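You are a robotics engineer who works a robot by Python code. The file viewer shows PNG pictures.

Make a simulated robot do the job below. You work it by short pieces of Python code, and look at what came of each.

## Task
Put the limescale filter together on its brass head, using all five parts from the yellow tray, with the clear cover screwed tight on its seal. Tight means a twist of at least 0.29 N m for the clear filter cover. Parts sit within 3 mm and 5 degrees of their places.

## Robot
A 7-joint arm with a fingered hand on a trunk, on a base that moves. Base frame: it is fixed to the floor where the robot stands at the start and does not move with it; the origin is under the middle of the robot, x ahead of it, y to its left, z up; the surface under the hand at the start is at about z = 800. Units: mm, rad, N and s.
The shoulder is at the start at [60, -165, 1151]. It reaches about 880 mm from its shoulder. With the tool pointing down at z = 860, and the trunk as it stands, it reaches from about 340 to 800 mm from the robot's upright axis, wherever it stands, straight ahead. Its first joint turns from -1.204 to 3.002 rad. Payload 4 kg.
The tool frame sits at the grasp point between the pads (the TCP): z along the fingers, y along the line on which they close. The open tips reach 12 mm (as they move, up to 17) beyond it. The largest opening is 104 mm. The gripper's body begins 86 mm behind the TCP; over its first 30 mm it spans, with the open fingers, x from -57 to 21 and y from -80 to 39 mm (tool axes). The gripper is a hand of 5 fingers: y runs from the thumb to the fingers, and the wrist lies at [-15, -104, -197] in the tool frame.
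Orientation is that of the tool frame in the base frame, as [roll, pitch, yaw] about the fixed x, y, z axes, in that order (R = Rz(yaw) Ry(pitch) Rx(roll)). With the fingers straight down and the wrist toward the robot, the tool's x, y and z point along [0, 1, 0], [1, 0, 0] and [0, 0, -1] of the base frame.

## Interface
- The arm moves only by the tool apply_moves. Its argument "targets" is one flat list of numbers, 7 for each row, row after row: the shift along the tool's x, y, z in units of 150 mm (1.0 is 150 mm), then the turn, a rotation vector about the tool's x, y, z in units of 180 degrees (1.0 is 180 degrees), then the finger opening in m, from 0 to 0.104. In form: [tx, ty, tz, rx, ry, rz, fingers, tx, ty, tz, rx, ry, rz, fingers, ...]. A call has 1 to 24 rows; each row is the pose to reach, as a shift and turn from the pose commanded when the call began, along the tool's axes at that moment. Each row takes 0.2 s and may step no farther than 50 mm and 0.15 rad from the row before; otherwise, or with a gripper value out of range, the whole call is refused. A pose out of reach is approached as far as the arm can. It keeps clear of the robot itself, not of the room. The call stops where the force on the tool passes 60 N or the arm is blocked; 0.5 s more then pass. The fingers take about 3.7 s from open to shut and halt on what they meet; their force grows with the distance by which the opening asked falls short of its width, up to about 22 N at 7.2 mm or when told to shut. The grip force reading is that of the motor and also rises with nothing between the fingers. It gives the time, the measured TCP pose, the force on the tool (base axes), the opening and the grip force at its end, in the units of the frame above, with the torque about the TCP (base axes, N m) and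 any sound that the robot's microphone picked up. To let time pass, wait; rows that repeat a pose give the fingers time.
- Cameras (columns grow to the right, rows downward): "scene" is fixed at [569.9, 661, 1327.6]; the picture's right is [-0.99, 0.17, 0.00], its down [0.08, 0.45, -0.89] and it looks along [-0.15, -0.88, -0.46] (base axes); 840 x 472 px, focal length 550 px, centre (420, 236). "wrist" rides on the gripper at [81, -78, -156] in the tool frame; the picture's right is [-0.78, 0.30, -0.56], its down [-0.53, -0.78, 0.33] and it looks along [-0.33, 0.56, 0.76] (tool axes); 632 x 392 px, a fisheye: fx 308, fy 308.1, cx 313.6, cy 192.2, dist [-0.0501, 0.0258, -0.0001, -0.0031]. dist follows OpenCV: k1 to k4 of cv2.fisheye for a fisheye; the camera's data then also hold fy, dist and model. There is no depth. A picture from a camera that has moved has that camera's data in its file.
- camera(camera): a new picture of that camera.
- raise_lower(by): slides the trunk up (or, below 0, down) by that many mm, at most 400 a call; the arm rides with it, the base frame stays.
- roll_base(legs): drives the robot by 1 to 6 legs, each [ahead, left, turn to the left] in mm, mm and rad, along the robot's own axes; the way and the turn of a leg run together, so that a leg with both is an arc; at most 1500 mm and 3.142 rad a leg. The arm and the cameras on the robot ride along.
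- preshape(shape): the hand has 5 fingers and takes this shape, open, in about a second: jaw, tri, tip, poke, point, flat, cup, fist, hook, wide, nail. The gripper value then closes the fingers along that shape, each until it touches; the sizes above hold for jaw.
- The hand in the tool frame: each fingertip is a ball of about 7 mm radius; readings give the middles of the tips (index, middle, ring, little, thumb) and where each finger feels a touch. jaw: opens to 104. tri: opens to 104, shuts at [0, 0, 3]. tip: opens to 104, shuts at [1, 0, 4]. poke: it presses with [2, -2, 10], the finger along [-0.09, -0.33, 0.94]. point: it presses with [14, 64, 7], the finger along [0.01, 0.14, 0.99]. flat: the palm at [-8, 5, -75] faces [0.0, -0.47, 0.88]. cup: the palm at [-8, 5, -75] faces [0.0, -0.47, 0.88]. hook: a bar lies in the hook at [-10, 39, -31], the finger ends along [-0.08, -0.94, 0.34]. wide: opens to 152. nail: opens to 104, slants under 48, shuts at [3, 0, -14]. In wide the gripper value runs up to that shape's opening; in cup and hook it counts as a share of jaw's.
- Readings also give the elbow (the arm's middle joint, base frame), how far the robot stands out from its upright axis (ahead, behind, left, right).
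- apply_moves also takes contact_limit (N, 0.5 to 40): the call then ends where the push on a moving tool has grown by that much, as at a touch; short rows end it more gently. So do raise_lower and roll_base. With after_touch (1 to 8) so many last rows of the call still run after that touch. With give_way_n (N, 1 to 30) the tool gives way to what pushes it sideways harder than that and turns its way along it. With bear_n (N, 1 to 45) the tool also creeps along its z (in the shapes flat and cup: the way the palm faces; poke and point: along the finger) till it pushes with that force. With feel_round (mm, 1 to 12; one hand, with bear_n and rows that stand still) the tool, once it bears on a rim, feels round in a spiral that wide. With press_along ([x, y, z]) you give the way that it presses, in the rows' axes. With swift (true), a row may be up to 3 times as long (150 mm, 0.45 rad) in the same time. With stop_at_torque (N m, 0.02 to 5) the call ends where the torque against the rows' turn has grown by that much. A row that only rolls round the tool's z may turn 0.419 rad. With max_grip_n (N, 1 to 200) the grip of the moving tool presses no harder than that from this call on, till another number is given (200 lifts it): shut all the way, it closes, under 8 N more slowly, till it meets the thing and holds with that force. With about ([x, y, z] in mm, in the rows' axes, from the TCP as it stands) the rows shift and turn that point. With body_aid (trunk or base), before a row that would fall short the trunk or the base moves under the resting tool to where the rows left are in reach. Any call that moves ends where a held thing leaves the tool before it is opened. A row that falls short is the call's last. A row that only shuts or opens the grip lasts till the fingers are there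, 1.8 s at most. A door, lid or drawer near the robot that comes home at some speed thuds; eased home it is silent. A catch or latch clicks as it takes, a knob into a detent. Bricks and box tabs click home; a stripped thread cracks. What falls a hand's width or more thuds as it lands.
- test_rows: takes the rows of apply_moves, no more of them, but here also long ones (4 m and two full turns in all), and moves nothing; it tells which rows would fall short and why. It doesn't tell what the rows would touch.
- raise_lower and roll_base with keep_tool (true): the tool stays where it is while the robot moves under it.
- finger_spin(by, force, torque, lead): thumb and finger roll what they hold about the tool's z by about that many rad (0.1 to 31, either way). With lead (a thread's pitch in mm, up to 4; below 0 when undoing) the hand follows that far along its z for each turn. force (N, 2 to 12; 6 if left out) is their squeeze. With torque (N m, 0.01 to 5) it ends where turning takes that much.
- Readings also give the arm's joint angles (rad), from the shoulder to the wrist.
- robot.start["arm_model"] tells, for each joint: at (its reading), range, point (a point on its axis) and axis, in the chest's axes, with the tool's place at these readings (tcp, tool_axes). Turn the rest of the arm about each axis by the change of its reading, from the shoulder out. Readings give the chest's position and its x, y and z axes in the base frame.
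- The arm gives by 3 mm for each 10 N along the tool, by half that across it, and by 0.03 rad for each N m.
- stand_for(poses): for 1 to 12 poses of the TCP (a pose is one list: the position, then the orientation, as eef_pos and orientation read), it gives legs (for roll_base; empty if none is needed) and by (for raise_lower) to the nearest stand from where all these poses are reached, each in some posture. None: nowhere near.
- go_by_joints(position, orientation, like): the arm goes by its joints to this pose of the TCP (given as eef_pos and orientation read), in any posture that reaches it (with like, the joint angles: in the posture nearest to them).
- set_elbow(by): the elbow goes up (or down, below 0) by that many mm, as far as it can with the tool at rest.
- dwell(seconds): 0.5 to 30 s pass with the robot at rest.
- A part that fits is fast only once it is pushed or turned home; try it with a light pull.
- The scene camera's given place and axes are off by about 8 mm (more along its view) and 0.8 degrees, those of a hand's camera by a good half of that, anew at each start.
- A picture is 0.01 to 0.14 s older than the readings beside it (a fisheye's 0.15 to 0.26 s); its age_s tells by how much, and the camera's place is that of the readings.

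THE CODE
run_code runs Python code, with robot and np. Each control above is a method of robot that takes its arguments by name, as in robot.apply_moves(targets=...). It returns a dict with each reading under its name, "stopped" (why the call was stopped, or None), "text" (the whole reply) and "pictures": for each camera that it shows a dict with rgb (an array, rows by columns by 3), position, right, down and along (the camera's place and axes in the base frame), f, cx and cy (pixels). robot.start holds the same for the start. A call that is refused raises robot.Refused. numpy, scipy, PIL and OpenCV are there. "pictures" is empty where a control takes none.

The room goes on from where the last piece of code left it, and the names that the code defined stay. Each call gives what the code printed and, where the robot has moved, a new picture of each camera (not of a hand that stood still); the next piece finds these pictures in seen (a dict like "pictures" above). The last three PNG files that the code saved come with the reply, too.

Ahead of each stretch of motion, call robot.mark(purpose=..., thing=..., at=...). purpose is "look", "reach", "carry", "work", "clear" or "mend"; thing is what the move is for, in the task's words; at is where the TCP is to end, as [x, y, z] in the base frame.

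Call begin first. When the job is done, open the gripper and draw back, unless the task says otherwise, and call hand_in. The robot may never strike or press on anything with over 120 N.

Request:
begin()

```text
The code runs in /workdir/runs/start0.
t: 0.0
eef_pos: [516.6, -61.6, 1074.4]
orientation: [-3.14, 0.001, 1.571]
force: [-0.3, 0.1, -0.8]
wrist_torque: [0.01, -0.05, 0.0]
grip_width: 103.7
grip_force: 0.1
shape: jaw
fingertips: [[5.9, 57.9, 2.5], [-11.1, 58.6, 4.5], [-28.5, 58.8, 0.2], [-42.9, 56.2, -18.4], [0.0, -59.3, 1.2]]
joint angles: [1.508, 0.656, -1.094, 2.037, -2.068, 1.799, -1.957]
elbow: [340.2, -356.8, 1142.4]
trunk travel left (down, up): [-646.0, 264.0]
robot x, y, heading: [1.5, 1.9, 0.001]
stands out: [593.0, 240.0, 240.0, 436.0]
chest position: [1.8, -2.2, 1149.8]
chest axes: [[1.0, 0.0, -0.0027], [0.0, 1.0, 0.0022], [0.0027, -0.0022, 1.0]]
at 0 s; pictures: scene, wrist
```

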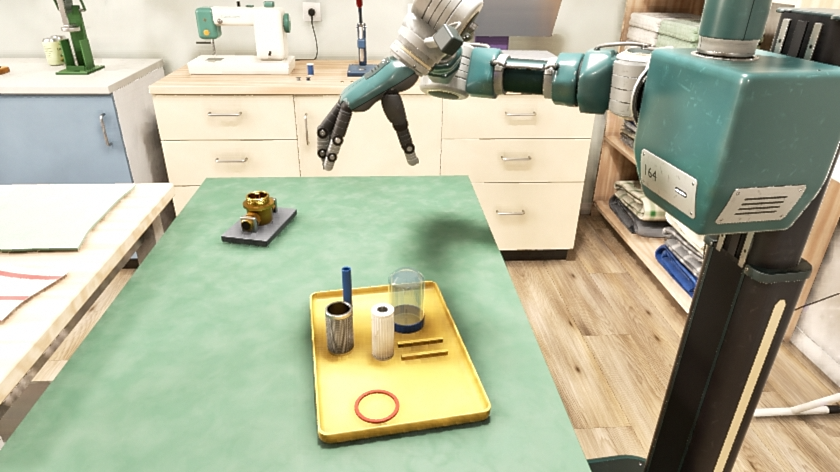

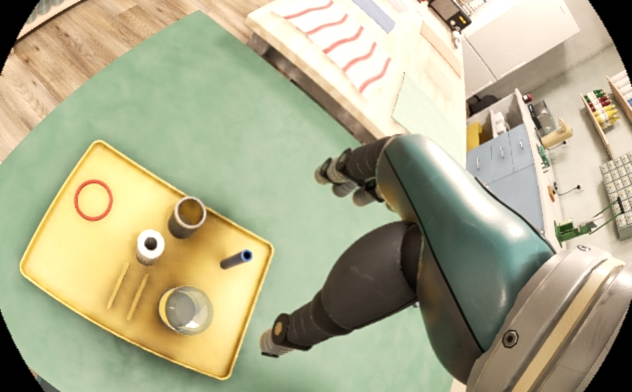

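```python
import numpy as np, cv2, json
from PIL import Image
S=robot.start
print(S.keys())
for k,v in S['pictures'].items():
    print(k,{a:b for a,b in v.items() if a!='rgb'})
print(S['arm_model'])
def crop(img,x0,y0,x1,y1,s,name):
    im=Image.fromarray(img).crop((x0,y0,x1,y1)).resize((int((x1-x0)*s),int((y1-y0)*s)),Image.BICUBIC); im.save(name)
sc=S['pictures']['scene']; wr=S['pictures']['wrist']
crop(sc['rgb'],290,250,510,450,5,'a.png')
crop(sc['rgb'],210,175,310,255,10,'b.png')
crop(wr['rgb'],10,130,290,390,4,'c.png')
```

```text
dict_keys(['stopped', 'text', 't', 'eef_pos', 'orientation', 'force', 'wrist_torque', 'grip_width', 'grip_force', 'shape', 'fingertips', 'joint angles', 'elbow', 'trunk travel left (down, up)', 'robot x, y, heading', 'stands out', 'chest position', 'chest axes', 'pictures', 'arm_model'])
scene {'position': array([ 569.9,  661. , 1327.6]), 'right': array([-0.9863,  0.165 ,  0.    ]), 'down': array([ 0.076 ,  0.454 , -0.8878]), 'along': array([-0.1465, -0.8756, -0.4603]), 'f': 550.2, 'cx': 420.0, 'cy': 236.0, 'age_s': 0.022}
wrist {'position': array([ 438.7,   20.8, 1230.4]), 'right': array([ 0.2951, -0.7762,  0.5571]), 'down': array([-0.7765, -0.5346, -0.3334]), 'along': array([ 0.5567, -0.3342, -0.7605]), 'f': 308.0, 'cx': 313.6, 'cy': 192.2, 'fy': 308.1, 'dist': array([-0.0501,  0.0258, -0.0001, -0.0031]), 'model': 'fisheye', 'age_s': 0.191}
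{'at': [1.50779, 0.65642, -1.09485, 2.03593, -2.06839, 1.79978, -1.95599], 'range': [[-1.15192, 2.96706], [-0.40143, 2.56563], [-2.56563, 2.56563], [0.03491, 2.51327], [-2.86234, 2.86234], [-2.00713, 2.00713], [-3.00197, 3.00197]], 'point': [[56.9, -92.5, 0.3], [56.9, -162.5, 0.4], [137.6, -224.7, -4.3], [337.2, -355.9, -6.9], [372.2, -267.9, 36.9], [405.6, -71.2, 123.7], [438.9, -71.3, 80.0]], 'axis': [[0.0, -1.0, 0.0022], [-0.0603, -0.0022, -0.9982], [0.7908, -0.6103, -0.0464], [-0.2255, -0.361, 0.9049], [0.1538, 0.904, 0.399], [-0.7377, 0.3737, -0.5623], [0.6053, -0.0028, -0.796]], 'slides': [False, False, False, False, False, False, False], 'tcp': [510.9, -56.9, -73.1], 'tool_axes': [[0.0, 1.0, -0.0036], [1.0, 0.0001, 0.0044], [0.0044, -0.0036, -1.0]]}
at 0 s; pictures: a.png, b.png, c.png
```

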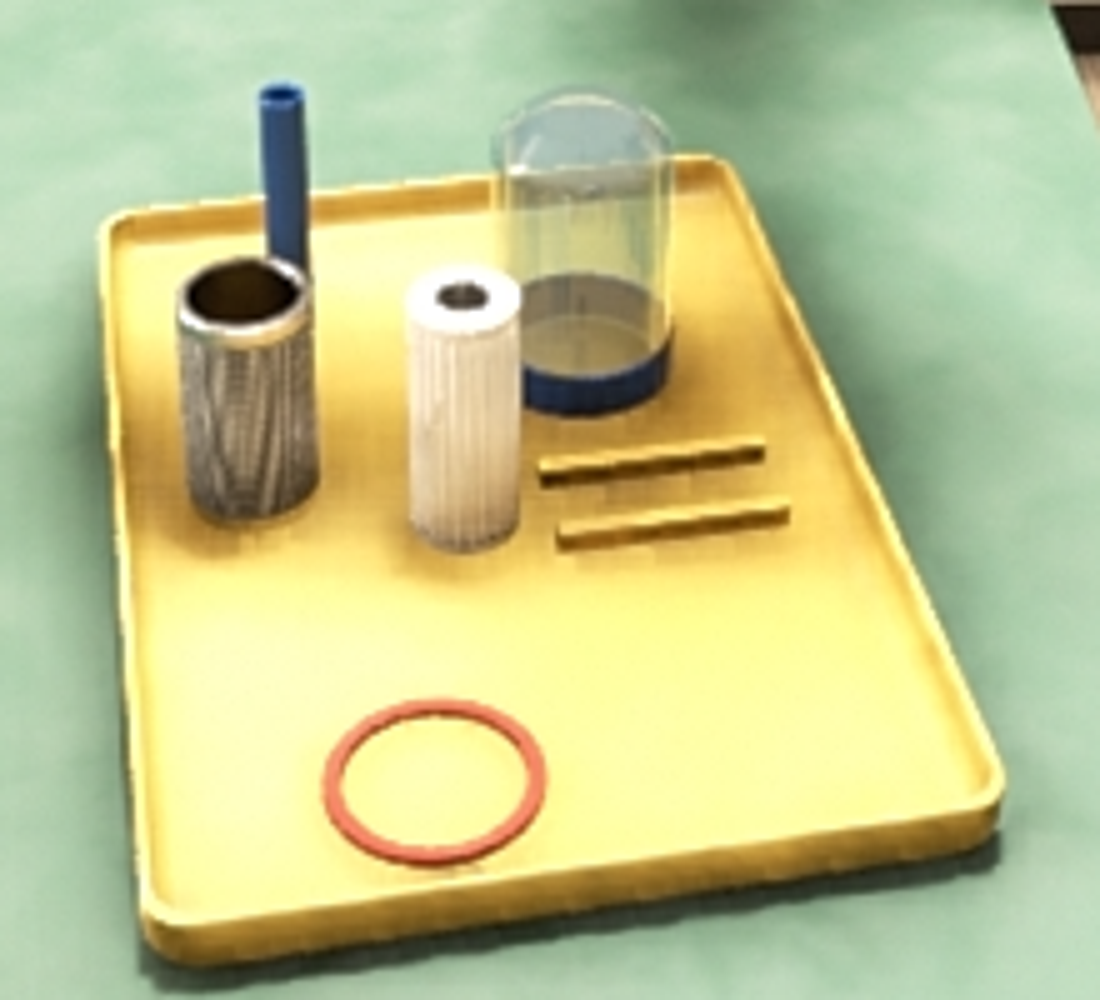

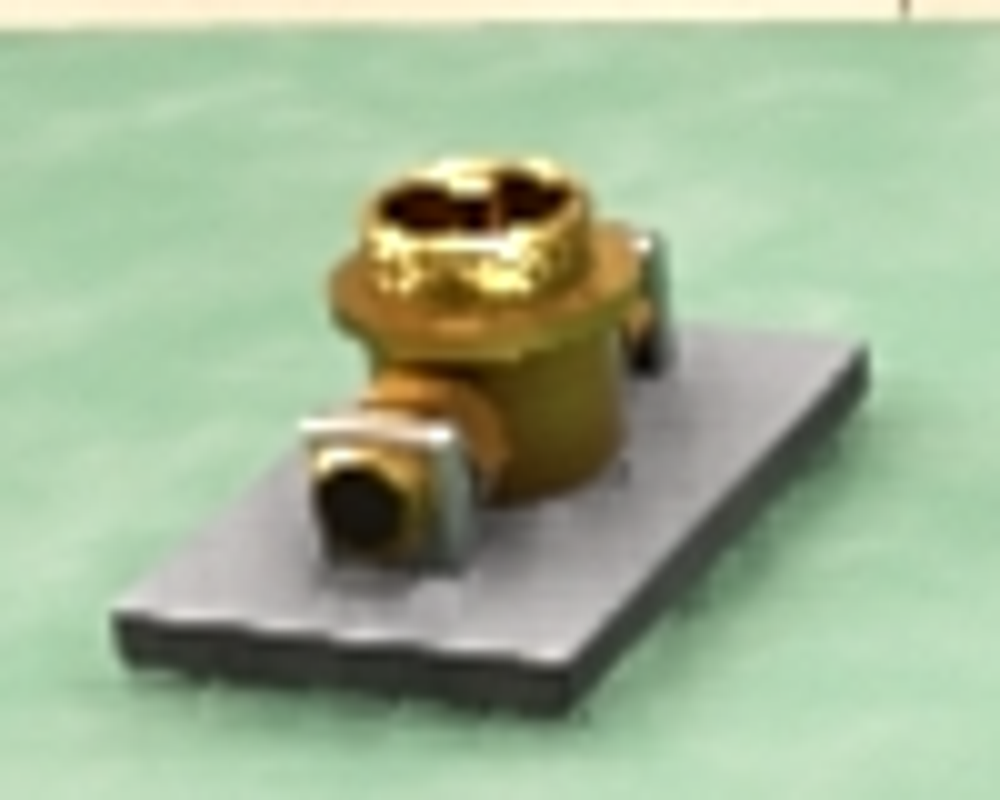

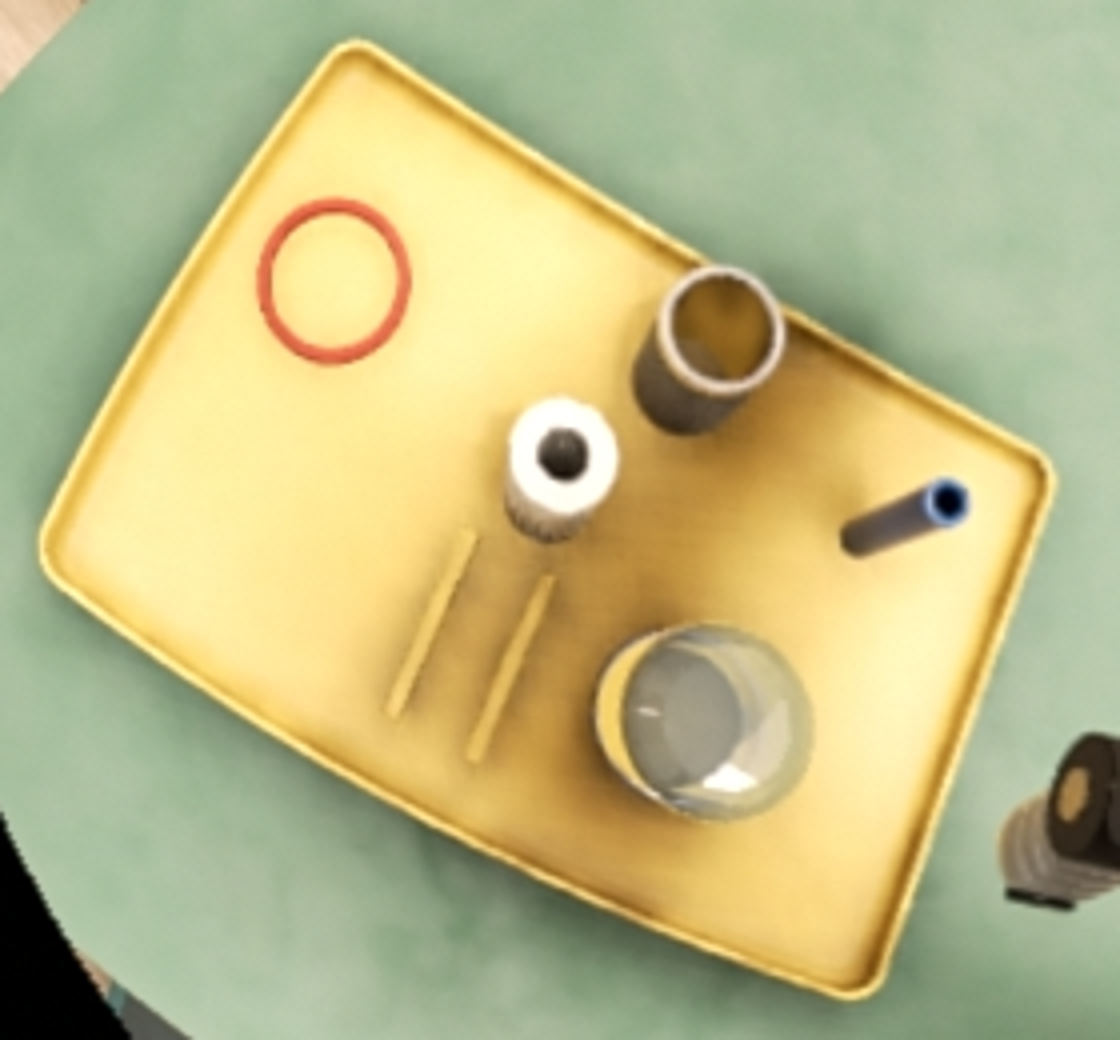

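```python
from scipy.spatial.transform import Rotation as Rot
from scipy.optimize import least_squares
def ray(c,u,v):
    x=(u-c['cx'])/c['f']; y=(v-c['cy'])/c.get('fy',c['f'])
    if c.get('model')=='fisheye':
        td=np.hypot(x,y); k=c['dist']; t=td
        for _ in range(20):
            t-= (t*(1+k[0]*t**2+k[1]*t**4+k[2]*t**6+k[3]*t**8)-td)/(1+3*k[0]*t**2+5*k[1]*t**4+7*k[2]*t**6+9*k[3]*t**8)
        d=np.array([x/max(td,1e-9)*np.sin(t),y/max(td,1e-9)*np.sin(t),np.cos(t)])
    else: d=np.array([x,y,1.])
    d=d[0]*np.array(c['right'])+d[1]*np.array(c['down'])+d[2]*np.array(c['along'])
    return np.array(c['position'],float),d/np.linalg.norm(d)
def proj(c,P):
    P=np.atleast_2d(np.array(P,float))-c['position']
    x=P@c['right'];y=P@c['down'];z=P@c['along']
    if c.get('model')=='fisheye':
        r=np.hypot(x,y);t=np.arctan2(r,z);k=c['dist']
        td=t*(1+k[0]*t**2+k[1]*t**4+k[2]*t**6+k[3]*t**8)
        return np.stack([c['cx']+c['f']*td*x/r,c['cy']+c['fy']*td*y/r],1)
    return np.stack([c['cx']+c['f']*x/z,c['cy']+c['f']*y/z],1)
def onz(c,u,v,z):
    o,d=ray(c,u,v); return o+d*(z-o[2])/d[2]
def tri(obs):
    A=np.zeros((3,3));b=np.zeros(3);rs=[]
    for c,u,v in obs:
        o,d=ray(c,u,v);M=np.eye(3)-np.outer(d,d);A+=M;b+=M@o;rs.append((o,M))
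    p=np.linalg.solve(A,b)
    return p,[round(float(np.linalg.norm(M@(p-o))),1) for o,M in rs]
np.set_printoptions(precision=2,suppress=True,linewidth=160)
def A(x,y): return (sc,290+x/5-.5,250+y/5-.5)
def C(x,y): return (wr,10+x/4-.5,130+y/4-.5)
for n,a,c in [('ring',(434,781),(334,281)),('mesh top',(245,295),(722,330)),('cart top',(463,297),(563,453)),('tube top',(282,95),(946,501)),('rail1',(545,463),(549,579)),('rail1b',(763,445),(474,760)),('rail2',(562,532),(469,533)),('rail2b',(787,506),(394,714)),('cornA',(158,915),(352,42)),('cornB',(998,795),(43,555)),('cornC',(722,160),(872,992)),('cornD',(108,222),(1050,465))]:
    print(n,tri([A(*a),C(*c)]))
def B(x,y): return (sc,210+x/10-.5,175+y/10-.5)
for p in [(125,665),(570,715),(870,385)]: print(onz(*B(*p),800))
for z in (850,860,870,880): print(onz(*B(475,198),z))
# averaged pictures
def avg(cam,n=8):
    ims=[robot.camera(camera=cam)['pictures'][cam] for _ in range(n)]
    c=dict(ims[-1]); c['rgb']=np.mean([i['rgb'].astype(float) for i in ims],0).round().astype(np.uint8)
    c['sd']=np.std([i['rgb'].astype(float) for i in ims],0).mean()
    return c
sc0=avg('scene'); wr0=avg('wrist'); print(sc0['sd'],wr0['sd'])
crop(sc0['rgb'],210,175,310,255,10,'b.png')
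import time
```

```text
ring (array([533.12, 134.34, 809.28]), [5.4, 5.4])
mesh top (array([573.66,   6.58, 875.92]), [4.1, 4.1])
cart top (array([513.13,  29.94, 884.95]), [4.6, 4.6])
tube top (array([558.43, -76.2 , 891.55]), [4.1, 4.1])
rail1 (array([488.6 ,  16.21, 813.62]), [5.6, 5.6])
rail1b (array([421.77,  12.91, 810.11]), [5.9, 5.9])
rail2 (array([487.58,  47.15, 813.01]), [5.8, 5.8])
rail2b (array([421.02,  42.98, 811.08]), [5.7, 5.7])
cornA (array([603.12, 180.45, 822.54]), [4.6, 4.6])
cornB (array([394.9 , 171.87, 820.63]), [5.6, 5.6])
cornC (array([ 406.12, -141.21,  813.67]), [4.8, 4.8])
cornD (array([ 618.31, -129.79,  816.11]), [4.4, 4.4])
[ 805.48 -387.57  800.  ]
[ 713.91 -350.47  800.  ]
[ 659.31 -500.47  800.  ]
[ 739.96 -504.27  850.  ]
[ 736.39 -479.87  860.  ]
[ 732.83 -455.47  870.  ]
[ 729.27 -431.07  880.  ]
0.7391037391545334 4.199031514718973
at 0 s; pictures: b.png
```

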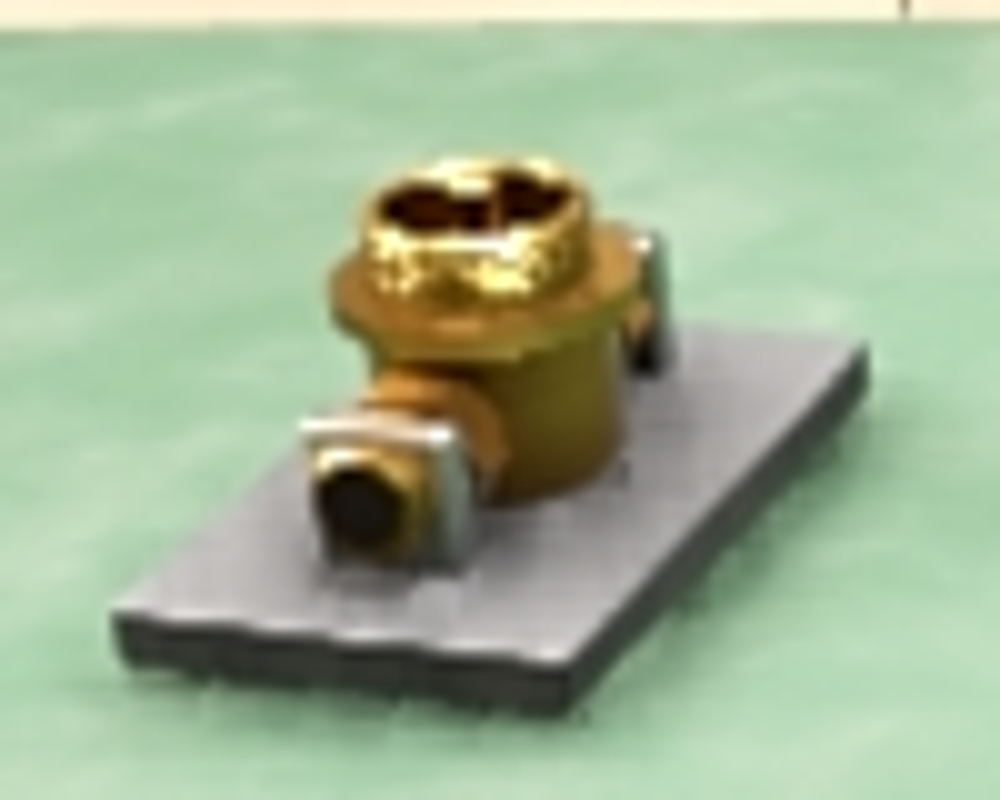

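```python
for p in [(468,176),(590,471),(206,178),(2,445)]: print(onz(sc,*p,800))
Image.fromarray(sc0['rgb']).resize((1680,944),Image.BICUBIC).save('a.png')
Image.fromarray(wr0['rgb']).resize((1580,980),Image.BICUBIC).save('b.png')
def Rdown(yaw): # yaw: heading of tool y in the base frame
    return Rot.from_euler('xyz',[np.pi,0,np.pi/2+yaw])
def pose(p,yaw): return list(map(float,p))+list(map(float,Rdown(yaw).as_euler('xyz')))
for ps in ([pose([732,-450,860],0)],[pose([732,-450,860],-.4)],[pose([732,-450,930],y) for y in (-1.2,-.4,.4)],[pose([732,-450,930],y) for y in (-1.2,-.4,.4,1.0)]+[pose([533,134,815],0.4)],[pose([533,134,815],0.)],[pose([533,134,815],0.5)]):
    print(robot.stand_for(poses=ps)['text'])
```

```text
[ 220.33 -660.91  800.  ]
[306.71 264.62 800.  ]
[ 899.53 -759.94  800.  ]
[987.78 112.92 800.  ]
legs: [[0.0, -150.0, 0.0], [0.0, 0.0, 0.524]]
by: -100.0
legs: [[0.0, -150.0, 0.0], [0.0, 0.0, 0.524]]
by: 0.0
legs: [[0.0, -150.0, 0.0], [0.0, 0.0, 0.524]]
by: 0.0
legs: [[0.0, -150.0, 0.0], [0.0, 0.0, 0.524]]
by: 0.0
legs: []
by: 0.0
legs: []
by: 0.0
at 0 s; pictures: scene, wrist, a.png, b.png
```

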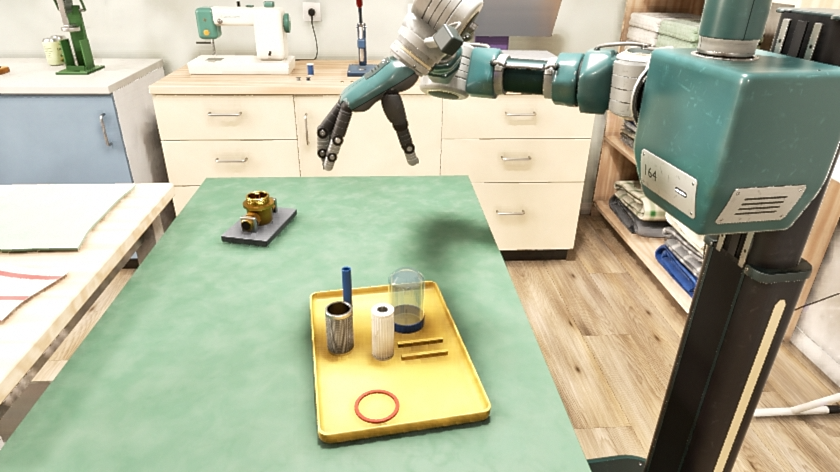

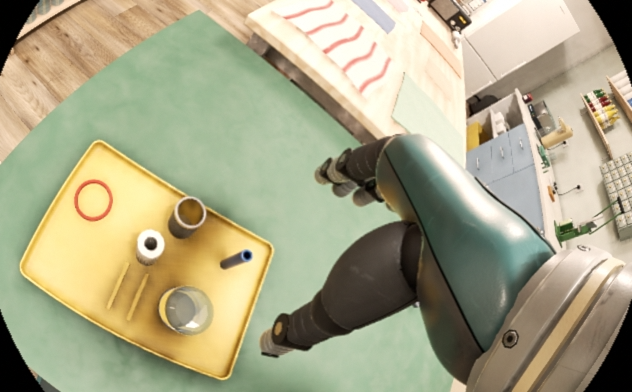

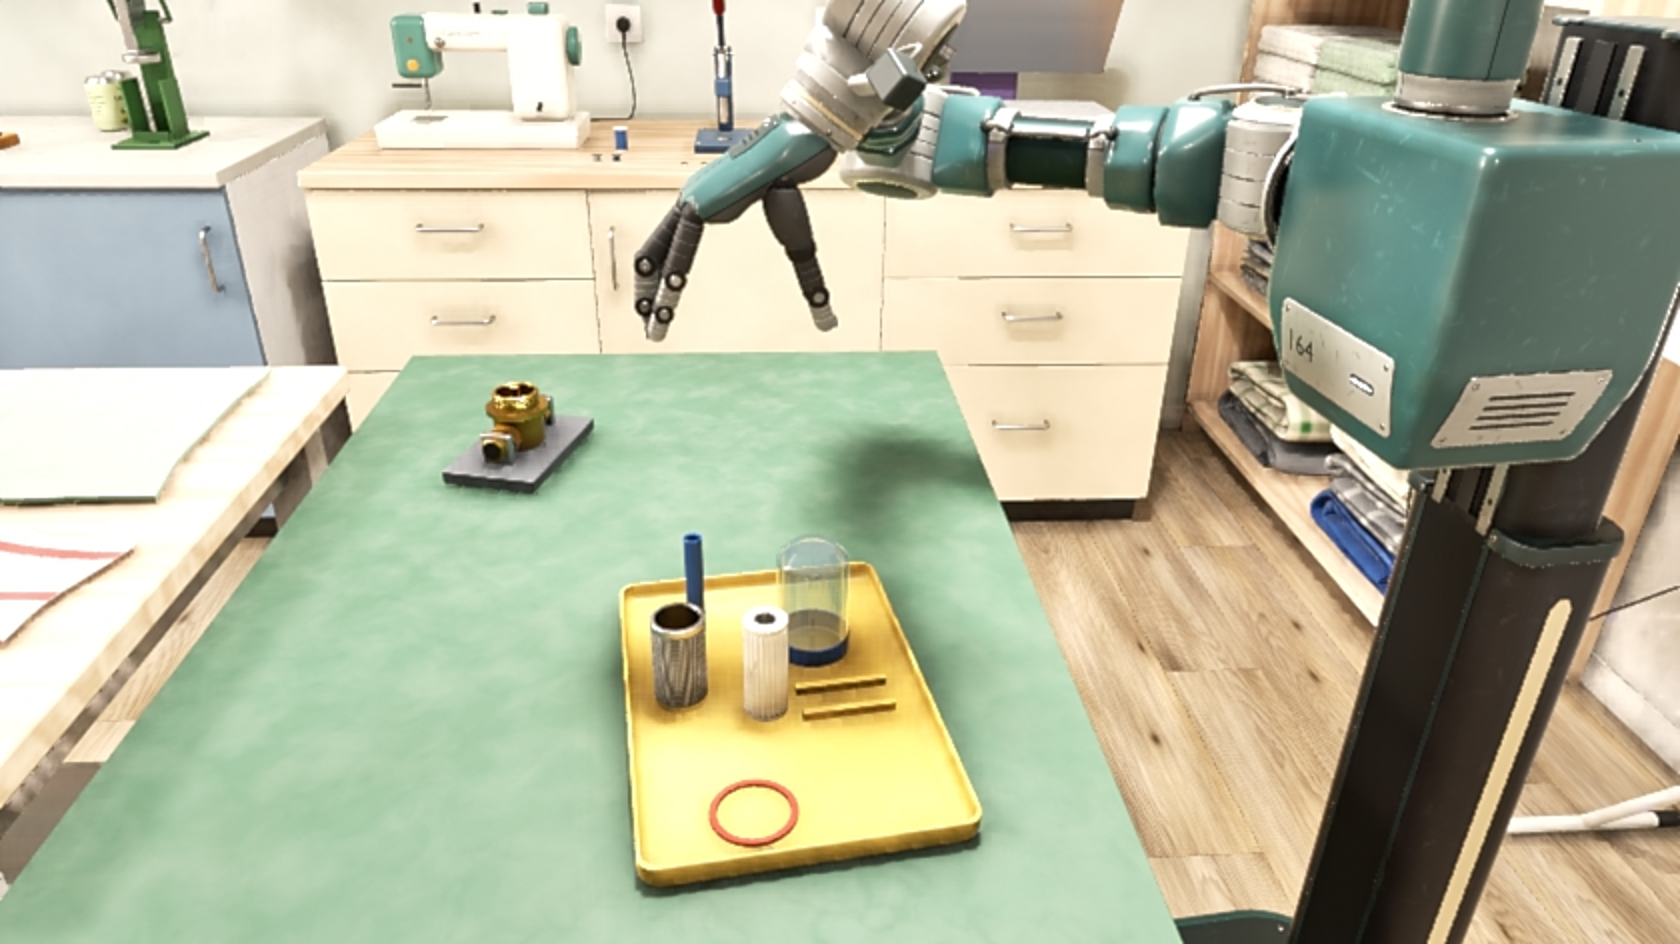

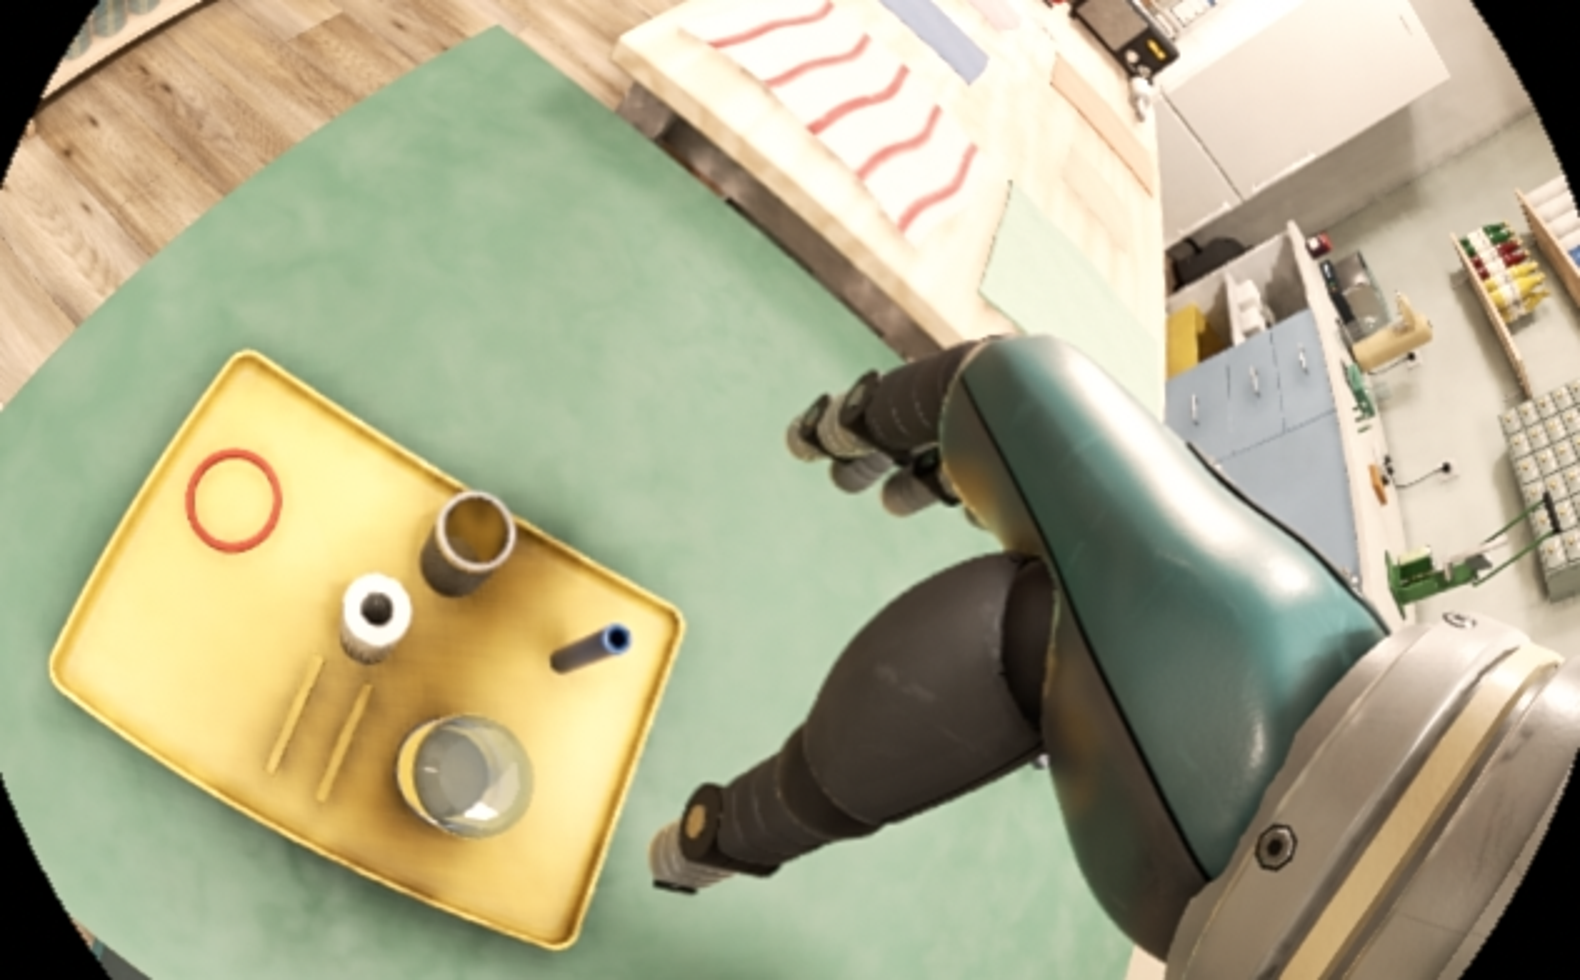

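```python
AM=S['arm_model']; q0=np.array(AM['at']); PT=np.array(AM['point']); AX=np.array(AM['axis']); AX/=np.linalg.norm(AX,axis=1)[:,None]; RG=np.array(AM['range'])
def fk(q):
    R=np.eye(3);t=np.zeros(3);pts=[]
    for i in range(7):
        pts.append(R@PT[i]+t)
        Ri=Rot.from_rotvec(AX[i]*(q[i]-q0[i])).as_matrix(); ti=PT[i]-Ri@PT[i]
        t=R@ti+t;R=R@Ri
    return R@np.array(AM['tcp'])+t,R@np.array(AM['tool_axes']).T,np.array(pts)
def ik(p,R,stand,qi=q0):
    x,y,h,z=stand;Rc=Rot.from_euler('z',h).as_matrix()
    pc=Rc.T@(np.array(p)-[x,y,z]);Rt=Rc.T@R.as_matrix()
    mid=RG.mean(1);hw=(RG[:,1]-RG[:,0])/2
    def f(q):
        a,b,_=fk(q)
        return np.r_[a-pc,200*Rot.from_matrix(b@Rt.T).as_rotvec(),2*((q-mid)/hw)**3]
    r=least_squares(f,np.clip(qi,RG[:,0]+1e-3,RG[:,1]-1e-3),bounds=(RG[:,0],RG[:,1]))
    return r.x,np.linalg.norm(r.fun[:6]),Rc@fk(r.x)[2][3]+[x,y,z]
for st in [(0,-190,.5,1150),(0,-190,.5,1250)]:
    print(st)
    for n,p,ys in [('ring',[533,134,815],[0,.5,1.]),('tube',[558,-76,875],[0,.5]),('cart',[513,30,870],[0,.5,1]),('cover',[455,-50,870],[0,.5,1,1.5]),('head',[732,-450,865],[-.5,0,.5]),('headtop',[732,-450,930],[-2,-1.5,-1,-.5,0,.5,1,1.5]),('headup',[732,-450,1030],[-.5,0,1])]:
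        for y in ys:
            q,e,el=ik(p,Rdown(y),st);print(n,y,q,round(e,1),el.round())
for ps in ([pose([900,-100,860],0)],[pose([1000,-100,860],0)],[pose([850,-450,860],0)]):
    print(robot.stand_for(poses=ps)['text'])
for z in (150,200,250,300): print([onz(sc,*p,z).round() for p in [(590,459),(615,456),(637,457),(646,463)]])
```

```text
(0, -190, 0.5, 1150)
ring 0 [ 1.53  0.17 -1.94  1.36 -2.19  1.34 -1.25] 0.0 [ 444. -179. 1129.]
ring 0.5 [ 1.47  0.34 -1.85  1.49 -2.32  1.08 -1.69] 0.0 [ 459. -233. 1113.]
ring 1.0 [ 1.46  0.44 -1.83  1.47 -2.12  0.75 -2.32] 0.0 [ 464. -266. 1111.]
tube 0 [ 1.59  0.84 -1.84  1.97 -2.31  1.42 -1.37] 0.0 [ 454. -402. 1150.]
tube 0.5 [ 1.4   1.01 -1.61  2.   -2.32  1.13 -1.96] 0.0 [ 432. -454. 1117.]
cart 0 [ 1.69  0.48 -1.97  1.83 -2.18  1.43 -1.15] 0.0 [ 466. -280. 1180.]
cart 0.5 [ 1.53  0.67 -1.78  1.91 -2.33  1.21 -1.7 ] 0.0 [ 466. -344. 1136.]
cart 1 [ 1.5   0.78 -1.73  1.87 -2.14  0.88 -2.34] 0.0 [ 459. -380. 1129.]
cover 0 [ 1.71  0.66 -2.02  2.19 -2.26  1.54 -1.  ] 0.0 [ 465. -341. 1183.]
cover 0.5 [ 1.44  0.9  -1.72  2.25 -2.45  1.34 -1.64] 0.0 [ 447. -420. 1118.]
cover 1 [ 1.34  1.03 -1.6   2.2  -2.27  0.98 -2.29] 0.0 [ 426. -464. 1108.]
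cover 1.5 [ 2.07  0.83 -2.5   2.06 -1.6   0.31 -3.  ] 1.4 [ 434. -415. 1252.]
head -0.5 [ 1.21  1.39 -1.41  1.43 -2.23  1.1  -1.89] 0.0 [ 354. -558. 1126.]
head 0 [ 1.07  1.46 -1.28  1.39 -1.94  0.79 -2.54] 0.0 [ 334. -575. 1130.]
head 0.5 [ 2.19  1.45 -2.57  1.41 -1.63  0.54 -3.  ] 36.3 [ 335. -575. 1168.]
headtop -2 [ 1.67  0.88 -1.97  0.68 -1.77  1.84 -0.91] 0.0 [ 450. -414. 1168.]
headtop -1.5 [ 1.71  1.09 -1.9   1.1  -2.01  1.7  -1.15] 0.0 [ 420. -479. 1170.]
headtop -1 [ 1.6   1.27 -1.68  1.35 -2.19  1.51 -1.51] 0.0 [ 385. -528. 1152.]
headtop -0.5 [ 1.37  1.42 -1.41  1.47 -2.18  1.23 -1.98] 0.0 [ 350. -563. 1140.]
headtop 0 [ 1.18  1.49 -1.22  1.43 -1.91  0.95 -2.61] 0.0 [ 329. -580. 1140.]
headtop 0.5 [ 2.41  1.49 -2.57  1.45 -1.67  0.76 -3.  ] 39.8 [ 323. -584. 1168.]
headtop 1 [-0.95  2.3  -0.41  0.91 -2.48 -1.05 -1.74] 0.0 [ 419. -441. 1265.]
headtop 1.5 [-1.15  2.2  -0.01  0.6  -2.85 -1.39 -1.94] 12.8 [ 427. -455. 1215.]
headup -0.5 [ 1.69  1.4  -1.49  1.44 -2.13  1.44 -2.12] 0.0 [ 355. -559. 1163.]
headup 0 [ 1.53  1.47 -1.3   1.4  -1.88  1.21 -2.7 ] 0.0 [ 335. -575. 1155.]
headup 1 [-0.11  2.14 -0.4   1.71 -1.57  0.22 -3.  ] 121.3 [ 299. -542. 1326.]
(0, -190, 0.5, 1250)
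ring 0 [ 1.32  0.11 -1.96  1.17 -2.34  1.23 -1.23] 0.0 [ 425. -166. 1160.]
ring 0.5 [ 1.29  0.27 -1.89  1.31 -2.47  0.95 -1.64] 0.0 [ 442. -217. 1153.]
ring 1.0 [ 1.28  0.36 -1.86  1.29 -2.27  0.61 -2.28] 0.0 [ 449. -247. 1153.]
tube 0 [ 1.35  0.79 -1.85  1.85 -2.52  1.32 -1.3 ] 0.0 [ 453. -388. 1192.]
tube 0.5 [ 1.14  0.95 -1.59  1.88 -2.55  1.01 -1.9 ] 0.0 [ 426. -443. 1162.]
cart 0 [ 1.46  0.44 -1.99  1.71 -2.38  1.37 -1.1 ] 0.0 [ 464. -268. 1208.]
cart 0.5 [ 1.31  0.63 -1.79  1.79 -2.55  1.12 -1.64] 0.0 [ 458. -335. 1172.]
cart 1 [ 1.28  0.73 -1.74  1.74 -2.36  0.76 -2.28] 0.0 [ 453. -369. 1172.]
cover 0 [ 1.44  0.62 -2.04  2.06 -2.51  1.49 -0.96] 0.0 [ 464. -331. 1205.]
cover 0.5 [ 1.14  0.86 -1.71  2.11 -2.72  1.24 -1.62] 0.0 [ 434. -416. 1150.]
cover 1 [ 1.04  0.97 -1.55  2.06 -2.53  0.87 -2.27] 0.0 [ 415. -457. 1147.]
cover 1.5 [ 1.56  0.91 -2.15  1.93 -1.94  0.38 -2.95] 0.1 [ 446. -426. 1238.]
head -0.5 [ 1.05  1.29 -1.48  1.3  -2.31  0.9  -1.74] 0.0 [ 370. -538. 1196.]
head 0 [ 1.    1.36 -1.46  1.26 -2.    0.55 -2.43] 0.0 [ 354. -555. 1203.]
head 0.5 [ 1.65  1.34 -2.33  1.28 -1.57  0.25 -3.  ] 34.3 [ 366. -549. 1245.]
headtop -2 [ 1.42  0.81 -1.84  0.53 -1.81  1.69 -0.9 ] 0.0 [ 455. -392. 1209.]
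headtop -1.5 [ 1.45  1.04 -1.81  1.02 -2.03  1.54 -1.07] 0.0 [ 428. -465. 1225.]
headtop -1 [ 1.35  1.22 -1.65  1.28 -2.23  1.33 -1.4 ] 0.0 [ 393. -517. 1220.]
headtop -0.5 [ 1.15  1.36 -1.43  1.4  -2.26  1.03 -1.83] 0.0 [ 359. -553. 1217.]
headtop 0 [ 1.04  1.43 -1.34  1.36 -1.96  0.7  -2.5 ] 0.0 [ 340. -570. 1222.]
headtop 0.5 [ 2.06  1.4  -2.57  1.38 -1.59  0.41 -3.  ] 35.1 [ 347. -566. 1268.]
headtop 1 [ 2.    1.42 -2.57  1.48 -1.95  0.26 -3.  ] 101.2 [ 344. -568. 1262.]
headtop 1.5 [-1.15  2.15 -0.    0.87 -2.85 -1.05 -2.08] 39.2 [ 420. -471. 1308.]
headup -0.5 [ 1.37  1.42 -1.41  1.47 -2.18  1.23 -1.98] 0.0 [ 350. -563. 1240.]
headup 0 [ 1.18  1.49 -1.22  1.43 -1.91  0.95 -2.61] 0.0 [ 329. -580. 1240.]
headup 1 [-0.95  2.3  -0.41  0.91 -2.48 -1.05 -1.74] 0.0 [ 419. -441. 1365.]
legs: [[750.0, 525.0, 0.0]]
by: 0.0
legs: [[750.0, 525.0, 0.0]]
by: 0.0
legs: None
by: None
[array([ -34., -259.,  150.]), array([-103., -257.,  150.]), array([-158., -245.,  150.]), array([-171., -223.,  150.])]
[array([  -8., -220.,  200.]), array([ -74., -218.,  200.]), array([-127., -206.,  200.]), array([-140., -185.,  200.])]
[array([  17., -181.,  250.]), array([ -46., -179.,  250.]), array([ -96., -168.,  250.]), array([-108., -148.,  250.])]
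[array([  43., -142.,  300.]), array([ -17., -140.,  300.]), array([ -65., -129.,  300.]), array([ -77., -110.,  300.])]
at 0 s; pictures: scene, wrist
```

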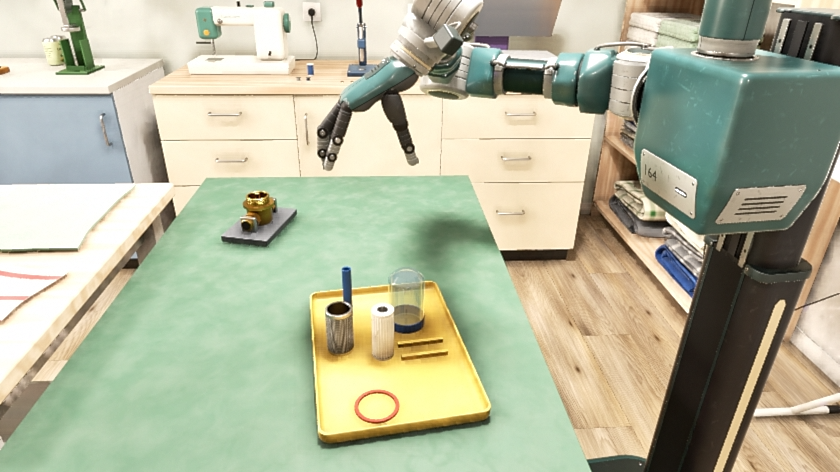

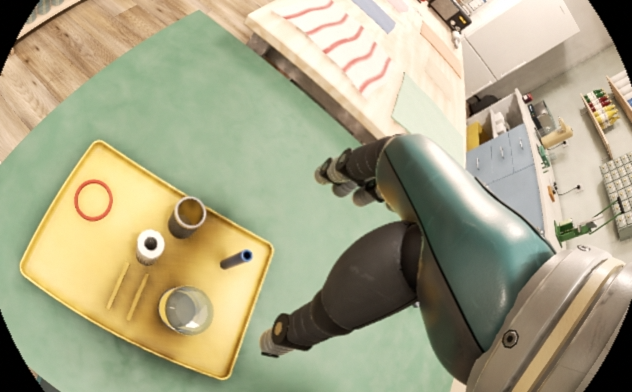

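```python
V=[]  # wrist views
def store(r,name,n=8):
    c=avg('wrist',n); c['p']=np.array(r['eef_pos']); c['R']=Rot.from_euler('xyz',r['orientation']); c['name']=name; c['tips']=np.array(r['fingertips']); V.append(c)
    print(len(V)-1,name,'cam in tool',c['R'].inv().apply(c['position']-c['p']))
    return c
store(S,'start')
th=0.5; D=np.array([-3,-185.])
M=np.array([[np.sin(th),-(1-np.cos(th))],[1-np.cos(th),np.sin(th)]])/th
al=np.linalg.solve(M,D); print(al)
robot.mark(purpose='reach',thing='seal',at=[533,134,815])
r=robot.roll_base(legs=[[float(al[0]),float(al[1]),th]]); print(r['text'])
c=store(r,'stand')
```

```text
0 start cam in tool [  82.26  -78.13 -155.96]
[ -49.19 -180.38]
t: 2.2
eef_pos: [481.4, 4.0, 1075.7]
orientation: [-3.14, -0.002, 2.071]
force: [0.0, -0.3, -0.5]
wrist_torque: [0.01, -0.03, 0.02]
grip_width: 103.7
grip_force: 0.0
shape: jaw
fingertips: [[5.9, 57.9, 2.5], [-11.1, 58.6, 4.5], [-28.5, 58.8, 0.2], [-42.9, 56.2, -18.4], [0.0, -59.3, 1.2]]
joint angles: [1.508, 0.658, -1.094, 2.037, -2.066, 1.799, -1.957]
elbow: [466.4, -343.0, 1140.8]
trunk travel left (down, up): [-646.0, 264.0]
robot x, y, heading: [-3.2, -193.7, 0.501]
stands out: [592.0, 240.0, 240.0, 437.0]
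chest position: [1.8, -191.4, 1150.5]
chest axes: [[0.8769, 0.4806, -0.0026], [-0.4806, 0.8769, 0.0025], [0.0035, -0.0009, 1.0]]
1 stand cam in tool [  81.7   -79.52 -154.01]
at 2 s; pictures: scene, wrist
```

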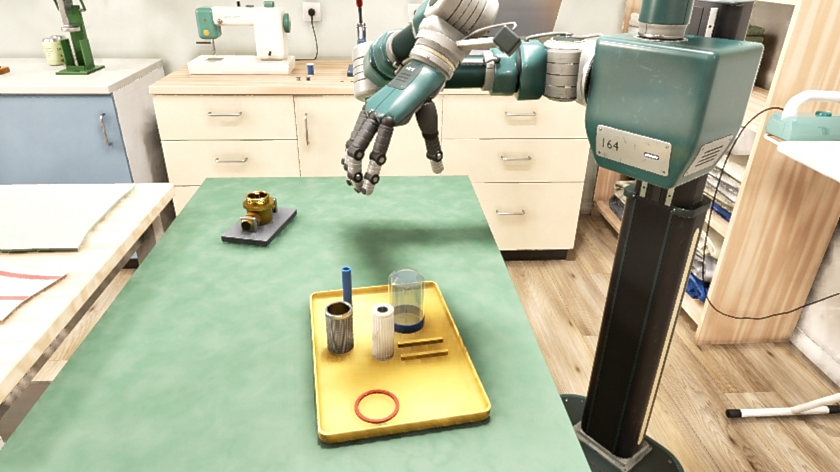

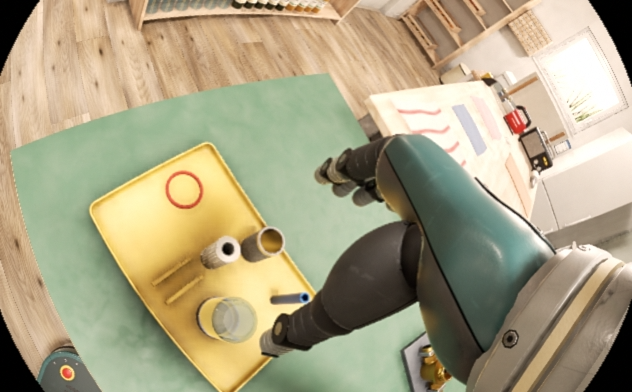

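```python
for i in range(2):
    x=robot.camera(camera='wrist'); print(x['text']); print(x['pictures']['wrist']['position'],x['pictures']['wrist']['along'])
for c in V:
    print(c['R'].inv().apply(np.array([c['right'],c['down'],c['along']])).round(4).tolist())
def fkw(r):
    a,b,_=fk(r['joint angles']);Rc=np.array(r['chest axes']).T
    return Rc@a+r['chest position']
print(fkw(S),S['eef_pos'],fkw(r),r['eef_pos'])
def redmask(c):
    im=c['rgb'].astype(float); return (im[...,0]>120)&(im[...,1]<0.62*im[...,0])&(im[...,2]>0.55*im[...,1])
def ringfit(c,z,guess,rad=45):
    v,u=np.nonzero(redmask(c)); P=np.array([onz(c,a,b,z) for a,b in zip(u,v)])[:,:2]
    P=P[np.linalg.norm(P-guess,axis=1)<rad]
    s=least_squares(lambda x:np.linalg.norm(P-x[:2],axis=1)-x[2],[*guess,27],loss='soft_l1',f_scale=3)
    return s.x,len(P),np.percentile(s.fun,[2,98])
for c in [sc0]+V:
    for z in (805,810): print(z,ringfit(c,z,[533,134]))
crop(V[1]['rgb'],80,130,340,392,4,'c.png')
```

```text
taken
[ 372.8   37.4 1230. ] [ 0.65 -0.02 -0.76]
taken
[ 372.8   37.4 1230. ] [ 0.65 -0.02 -0.76]
[[-0.7768, 0.2941, -0.5568], [-0.5341, -0.7761, 0.3352], [-0.3336, 0.5578, 0.7599]]
[[-0.7754, 0.2974, -0.557], [-0.5364, -0.7758, 0.3323], [-0.3333, 0.5564, 0.761]]
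[ 512.22  -58.41 1075.59] [516.6, -61.6, 1074.4] [ 476.63    3.88 1076.13] [481.4, 4.0, 1075.7]
805 (array([537.73, 127.52,  26.39]), 204, array([-1.62,  1.62]))
810 (array([538.04, 132.62,  26.14]), 204, array([-1.61,  1.6 ]))
805 (array([528.95, 136.82,  27.02]), 331, array([-2.39,  2.2 ]))
810 (array([527.88, 135.45,  26.7 ]), 331, array([-2.36,  2.18]))
805 (array([526.43, 133.56,  26.87]), 256, array([-2.17,  2.28]))
810 (array([524.62, 132.43,  26.55]), 256, array([-2.15,  2.26]))
at 2 s; pictures: c.png
```

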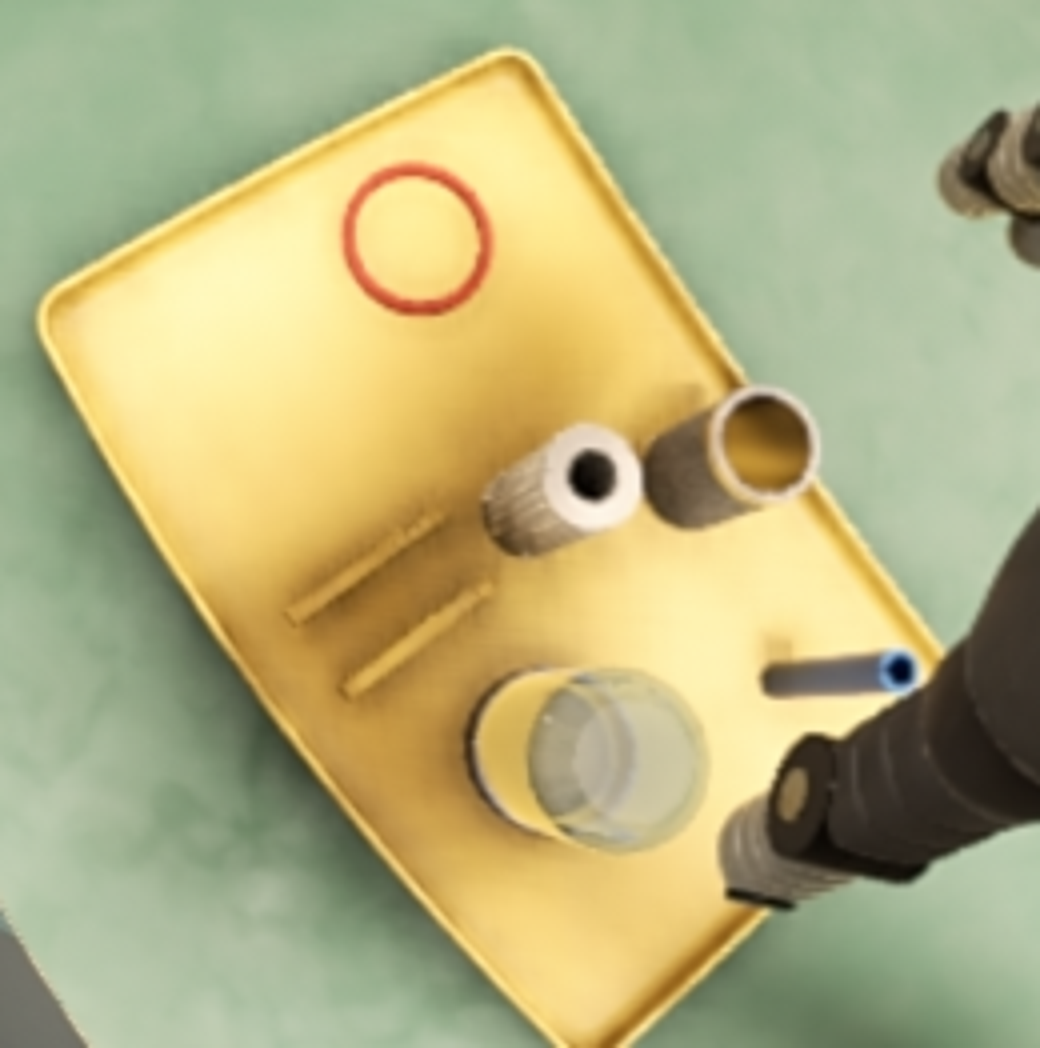

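```python
from scipy.spatial.transform import Slerp
from scipy.interpolate import CubicSpline, PchipInterpolator
CMD={'p':np.array(r['eef_pos'],float)+[-0.5,0,-0.8],'R':Rot.from_euler('xyz',[np.pi,0,2.071]),'g':0.104}
LOG=[]
def rows_for(ps,Rs,gs):
    out=[]
    for p,R,g in zip(ps,Rs,gs):
        out+=list(CMD['R'].inv().apply(np.array(p)-CMD['p'])/150)+list((CMD['R'].inv()*R).as_rotvec()/np.pi)+[g]
    return [float(x) for x in out]
def path(wps,R=None,g=None,step=40,hold=0,rstep=0.12,rwin=(0,1),gwin=(0,1)):
    wps=np.vstack([CMD['p'],np.atleast_2d(np.array(wps,float))]); R=CMD['R'] if R is None else R; g=CMD['g'] if g is None else g
    s=np.r_[0,np.cumsum(np.linalg.norm(np.diff(wps,axis=0),axis=1)+1e-6)]
    f=PchipInterpolator(s,wps); ss=np.linspace(0,s[-1],400); pp=f(ss); L=np.r_[0,np.cumsum(np.linalg.norm(np.diff(pp,axis=0),axis=1)+1e-9)]
    rv=(CMD['R'].inv()*R).as_rotvec()
    n=max(1,int(np.ceil(1.25*max(L[-1]/step,np.linalg.norm(rv)/rstep/(rwin[1]-rwin[0])))))
    t=np.arange(1,n+1)/n; u=0.5*t+0.5*(3*t*t-2*t**3)
    w=lambda a,win: np.clip((a-win[0])/(win[1]-win[0]),0,1)
    ps=list(f(np.interp(u*L[-1],L,ss))); Rs=[CMD['R']*Rot.from_rotvec(rv*w(a,rwin)) for a in u]; gs=[CMD['g']+(g-CMD['g'])*w(a,gwin) for a in u]
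    return ps+[ps[-1]]*hold,Rs+[Rs[-1]]*hold,gs+[gs[-1]]*hold
SKIP=('elbow','trunk travel','robot x','stands out','chest')
def show(r): print('\n'.join(l for l in r['text'].split('\n') if not l.startswith(SKIP)))
def run(ps,Rs,gs,**kw):
    global r
    r=robot.apply_moves(targets=rows_for(ps,Rs,gs),**kw); show(r)
    if r['stopped'] or 'bear_n' in kw or 'give_way_n' in kw:
        CMD.update(p=np.array(r['eef_pos'],float),R=Rs[-1] if 'stop_at_torque' not in kw and 'give_way_n' not in kw else Rot.from_euler('xyz',r['orientation']),g=gs[-1])
    else: CMD.update(p=np.array(ps[-1],float),R=Rs[-1],g=gs[-1])
    print('cmd',CMD['p'],'meas-cmd',np.array(r['eef_pos'])-CMD['p'],'rot err mrad',1000*(Rot.from_euler('xyz',r['orientation'])*CMD['R'].inv()).as_rotvec())
    LOG.append((dict(CMD),{k:v for k,v in r.items() if k!='pictures'}))
    return r
def move(wps,R=None,g=None,step=40,hold=0,rwin=(0,1),gwin=(0,1),test=False,**kw):
    P=path(wps,R,g,step,hold,rwin=rwin,gwin=gwin)
    if test: print(len(P[0]),robot.test_rows(targets=rows_for(*P))['text']); return
    return run(*P,**kw)
move([[522,120,940],[528,135,880]],Rdown(-0.15),0.070,test=True)
robot.mark(purpose='reach',thing='seal',at=[528,135,820])
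r=robot.preshape(shape='tri'); show(r)
move([[522,120,940],[528,135,880]],Rdown(-0.15),0.070)
c=store(r,'ring hover'); c['r']=r; V[0]['r']=S
print(ringfit(c,806,[528,135]))
Image.fromarray(c['rgb']).resize((1580,980),Image.BICUBIC).save('b.png')
```

```text
8 every row is in reach
fingertips at the last pose, as now bent (base frame): [[584.0, 132.0, 877.0], [582.0, 115.0, 876.0], [580.0, 98.0, 880.0], [576.0, 84.0, 899.0], [467.0, 143.0, 878.0]]
t: 3.1
eef_pos: [481.1, 4.2, 1075.7]
orientation: [-3.14, -0.002, 2.071]
force: [0.0, 0.5, 0.2]
wrist_torque: [0.01, 0.02, 0.01]
grip_width: 102.1
grip_force: 0.1
shape: tri
fingertips: [[9.7, 57.7, 2.3], [-9.3, 58.8, 4.0], [-25.2, -8.8, -50.1], [-37.3, -9.1, -55.9], [0.0, -59.3, 1.2]]
joint angles: [1.508, 0.656, -1.094, 2.037, -2.066, 1.799, -1.955]
t: 6.0
eef_pos: [525.2, 135.1, 879.4]
orientation: [-3.138, 0.003, 1.422]
force: [0.2, 0.0, -1.0]
wrist_torque: [-0.01, 0.05, -0.01]
grip_width: 69.2
grip_force: 0.1
shape: tri
fingertips: [[7.7, 41.9, 3.9], [-7.8, 41.6, 3.9], [-24.7, -6.1, -54.7], [-36.2, -8.0, -61.4], [0.3, -42.6, 2.5]]
joint angles: [1.389, 0.185, -1.531, 1.396, -2.368, 1.724, -1.325]
joints allow a turn about the tool's z of: [1.222, -1.396]
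cmd [528. 135. 880.] meas-cmd [-2.8  0.1 -0.6] rot err mrad [-2.43  4.    1.2 ]
2 ring hover cam in tool [  81.83  -78.22 -156.97]
(array([529.8 , 134.99,  27.35]), 898, array([-2.18,  2.31]))
at 6 s; pictures: scene, wrist, b.png
```

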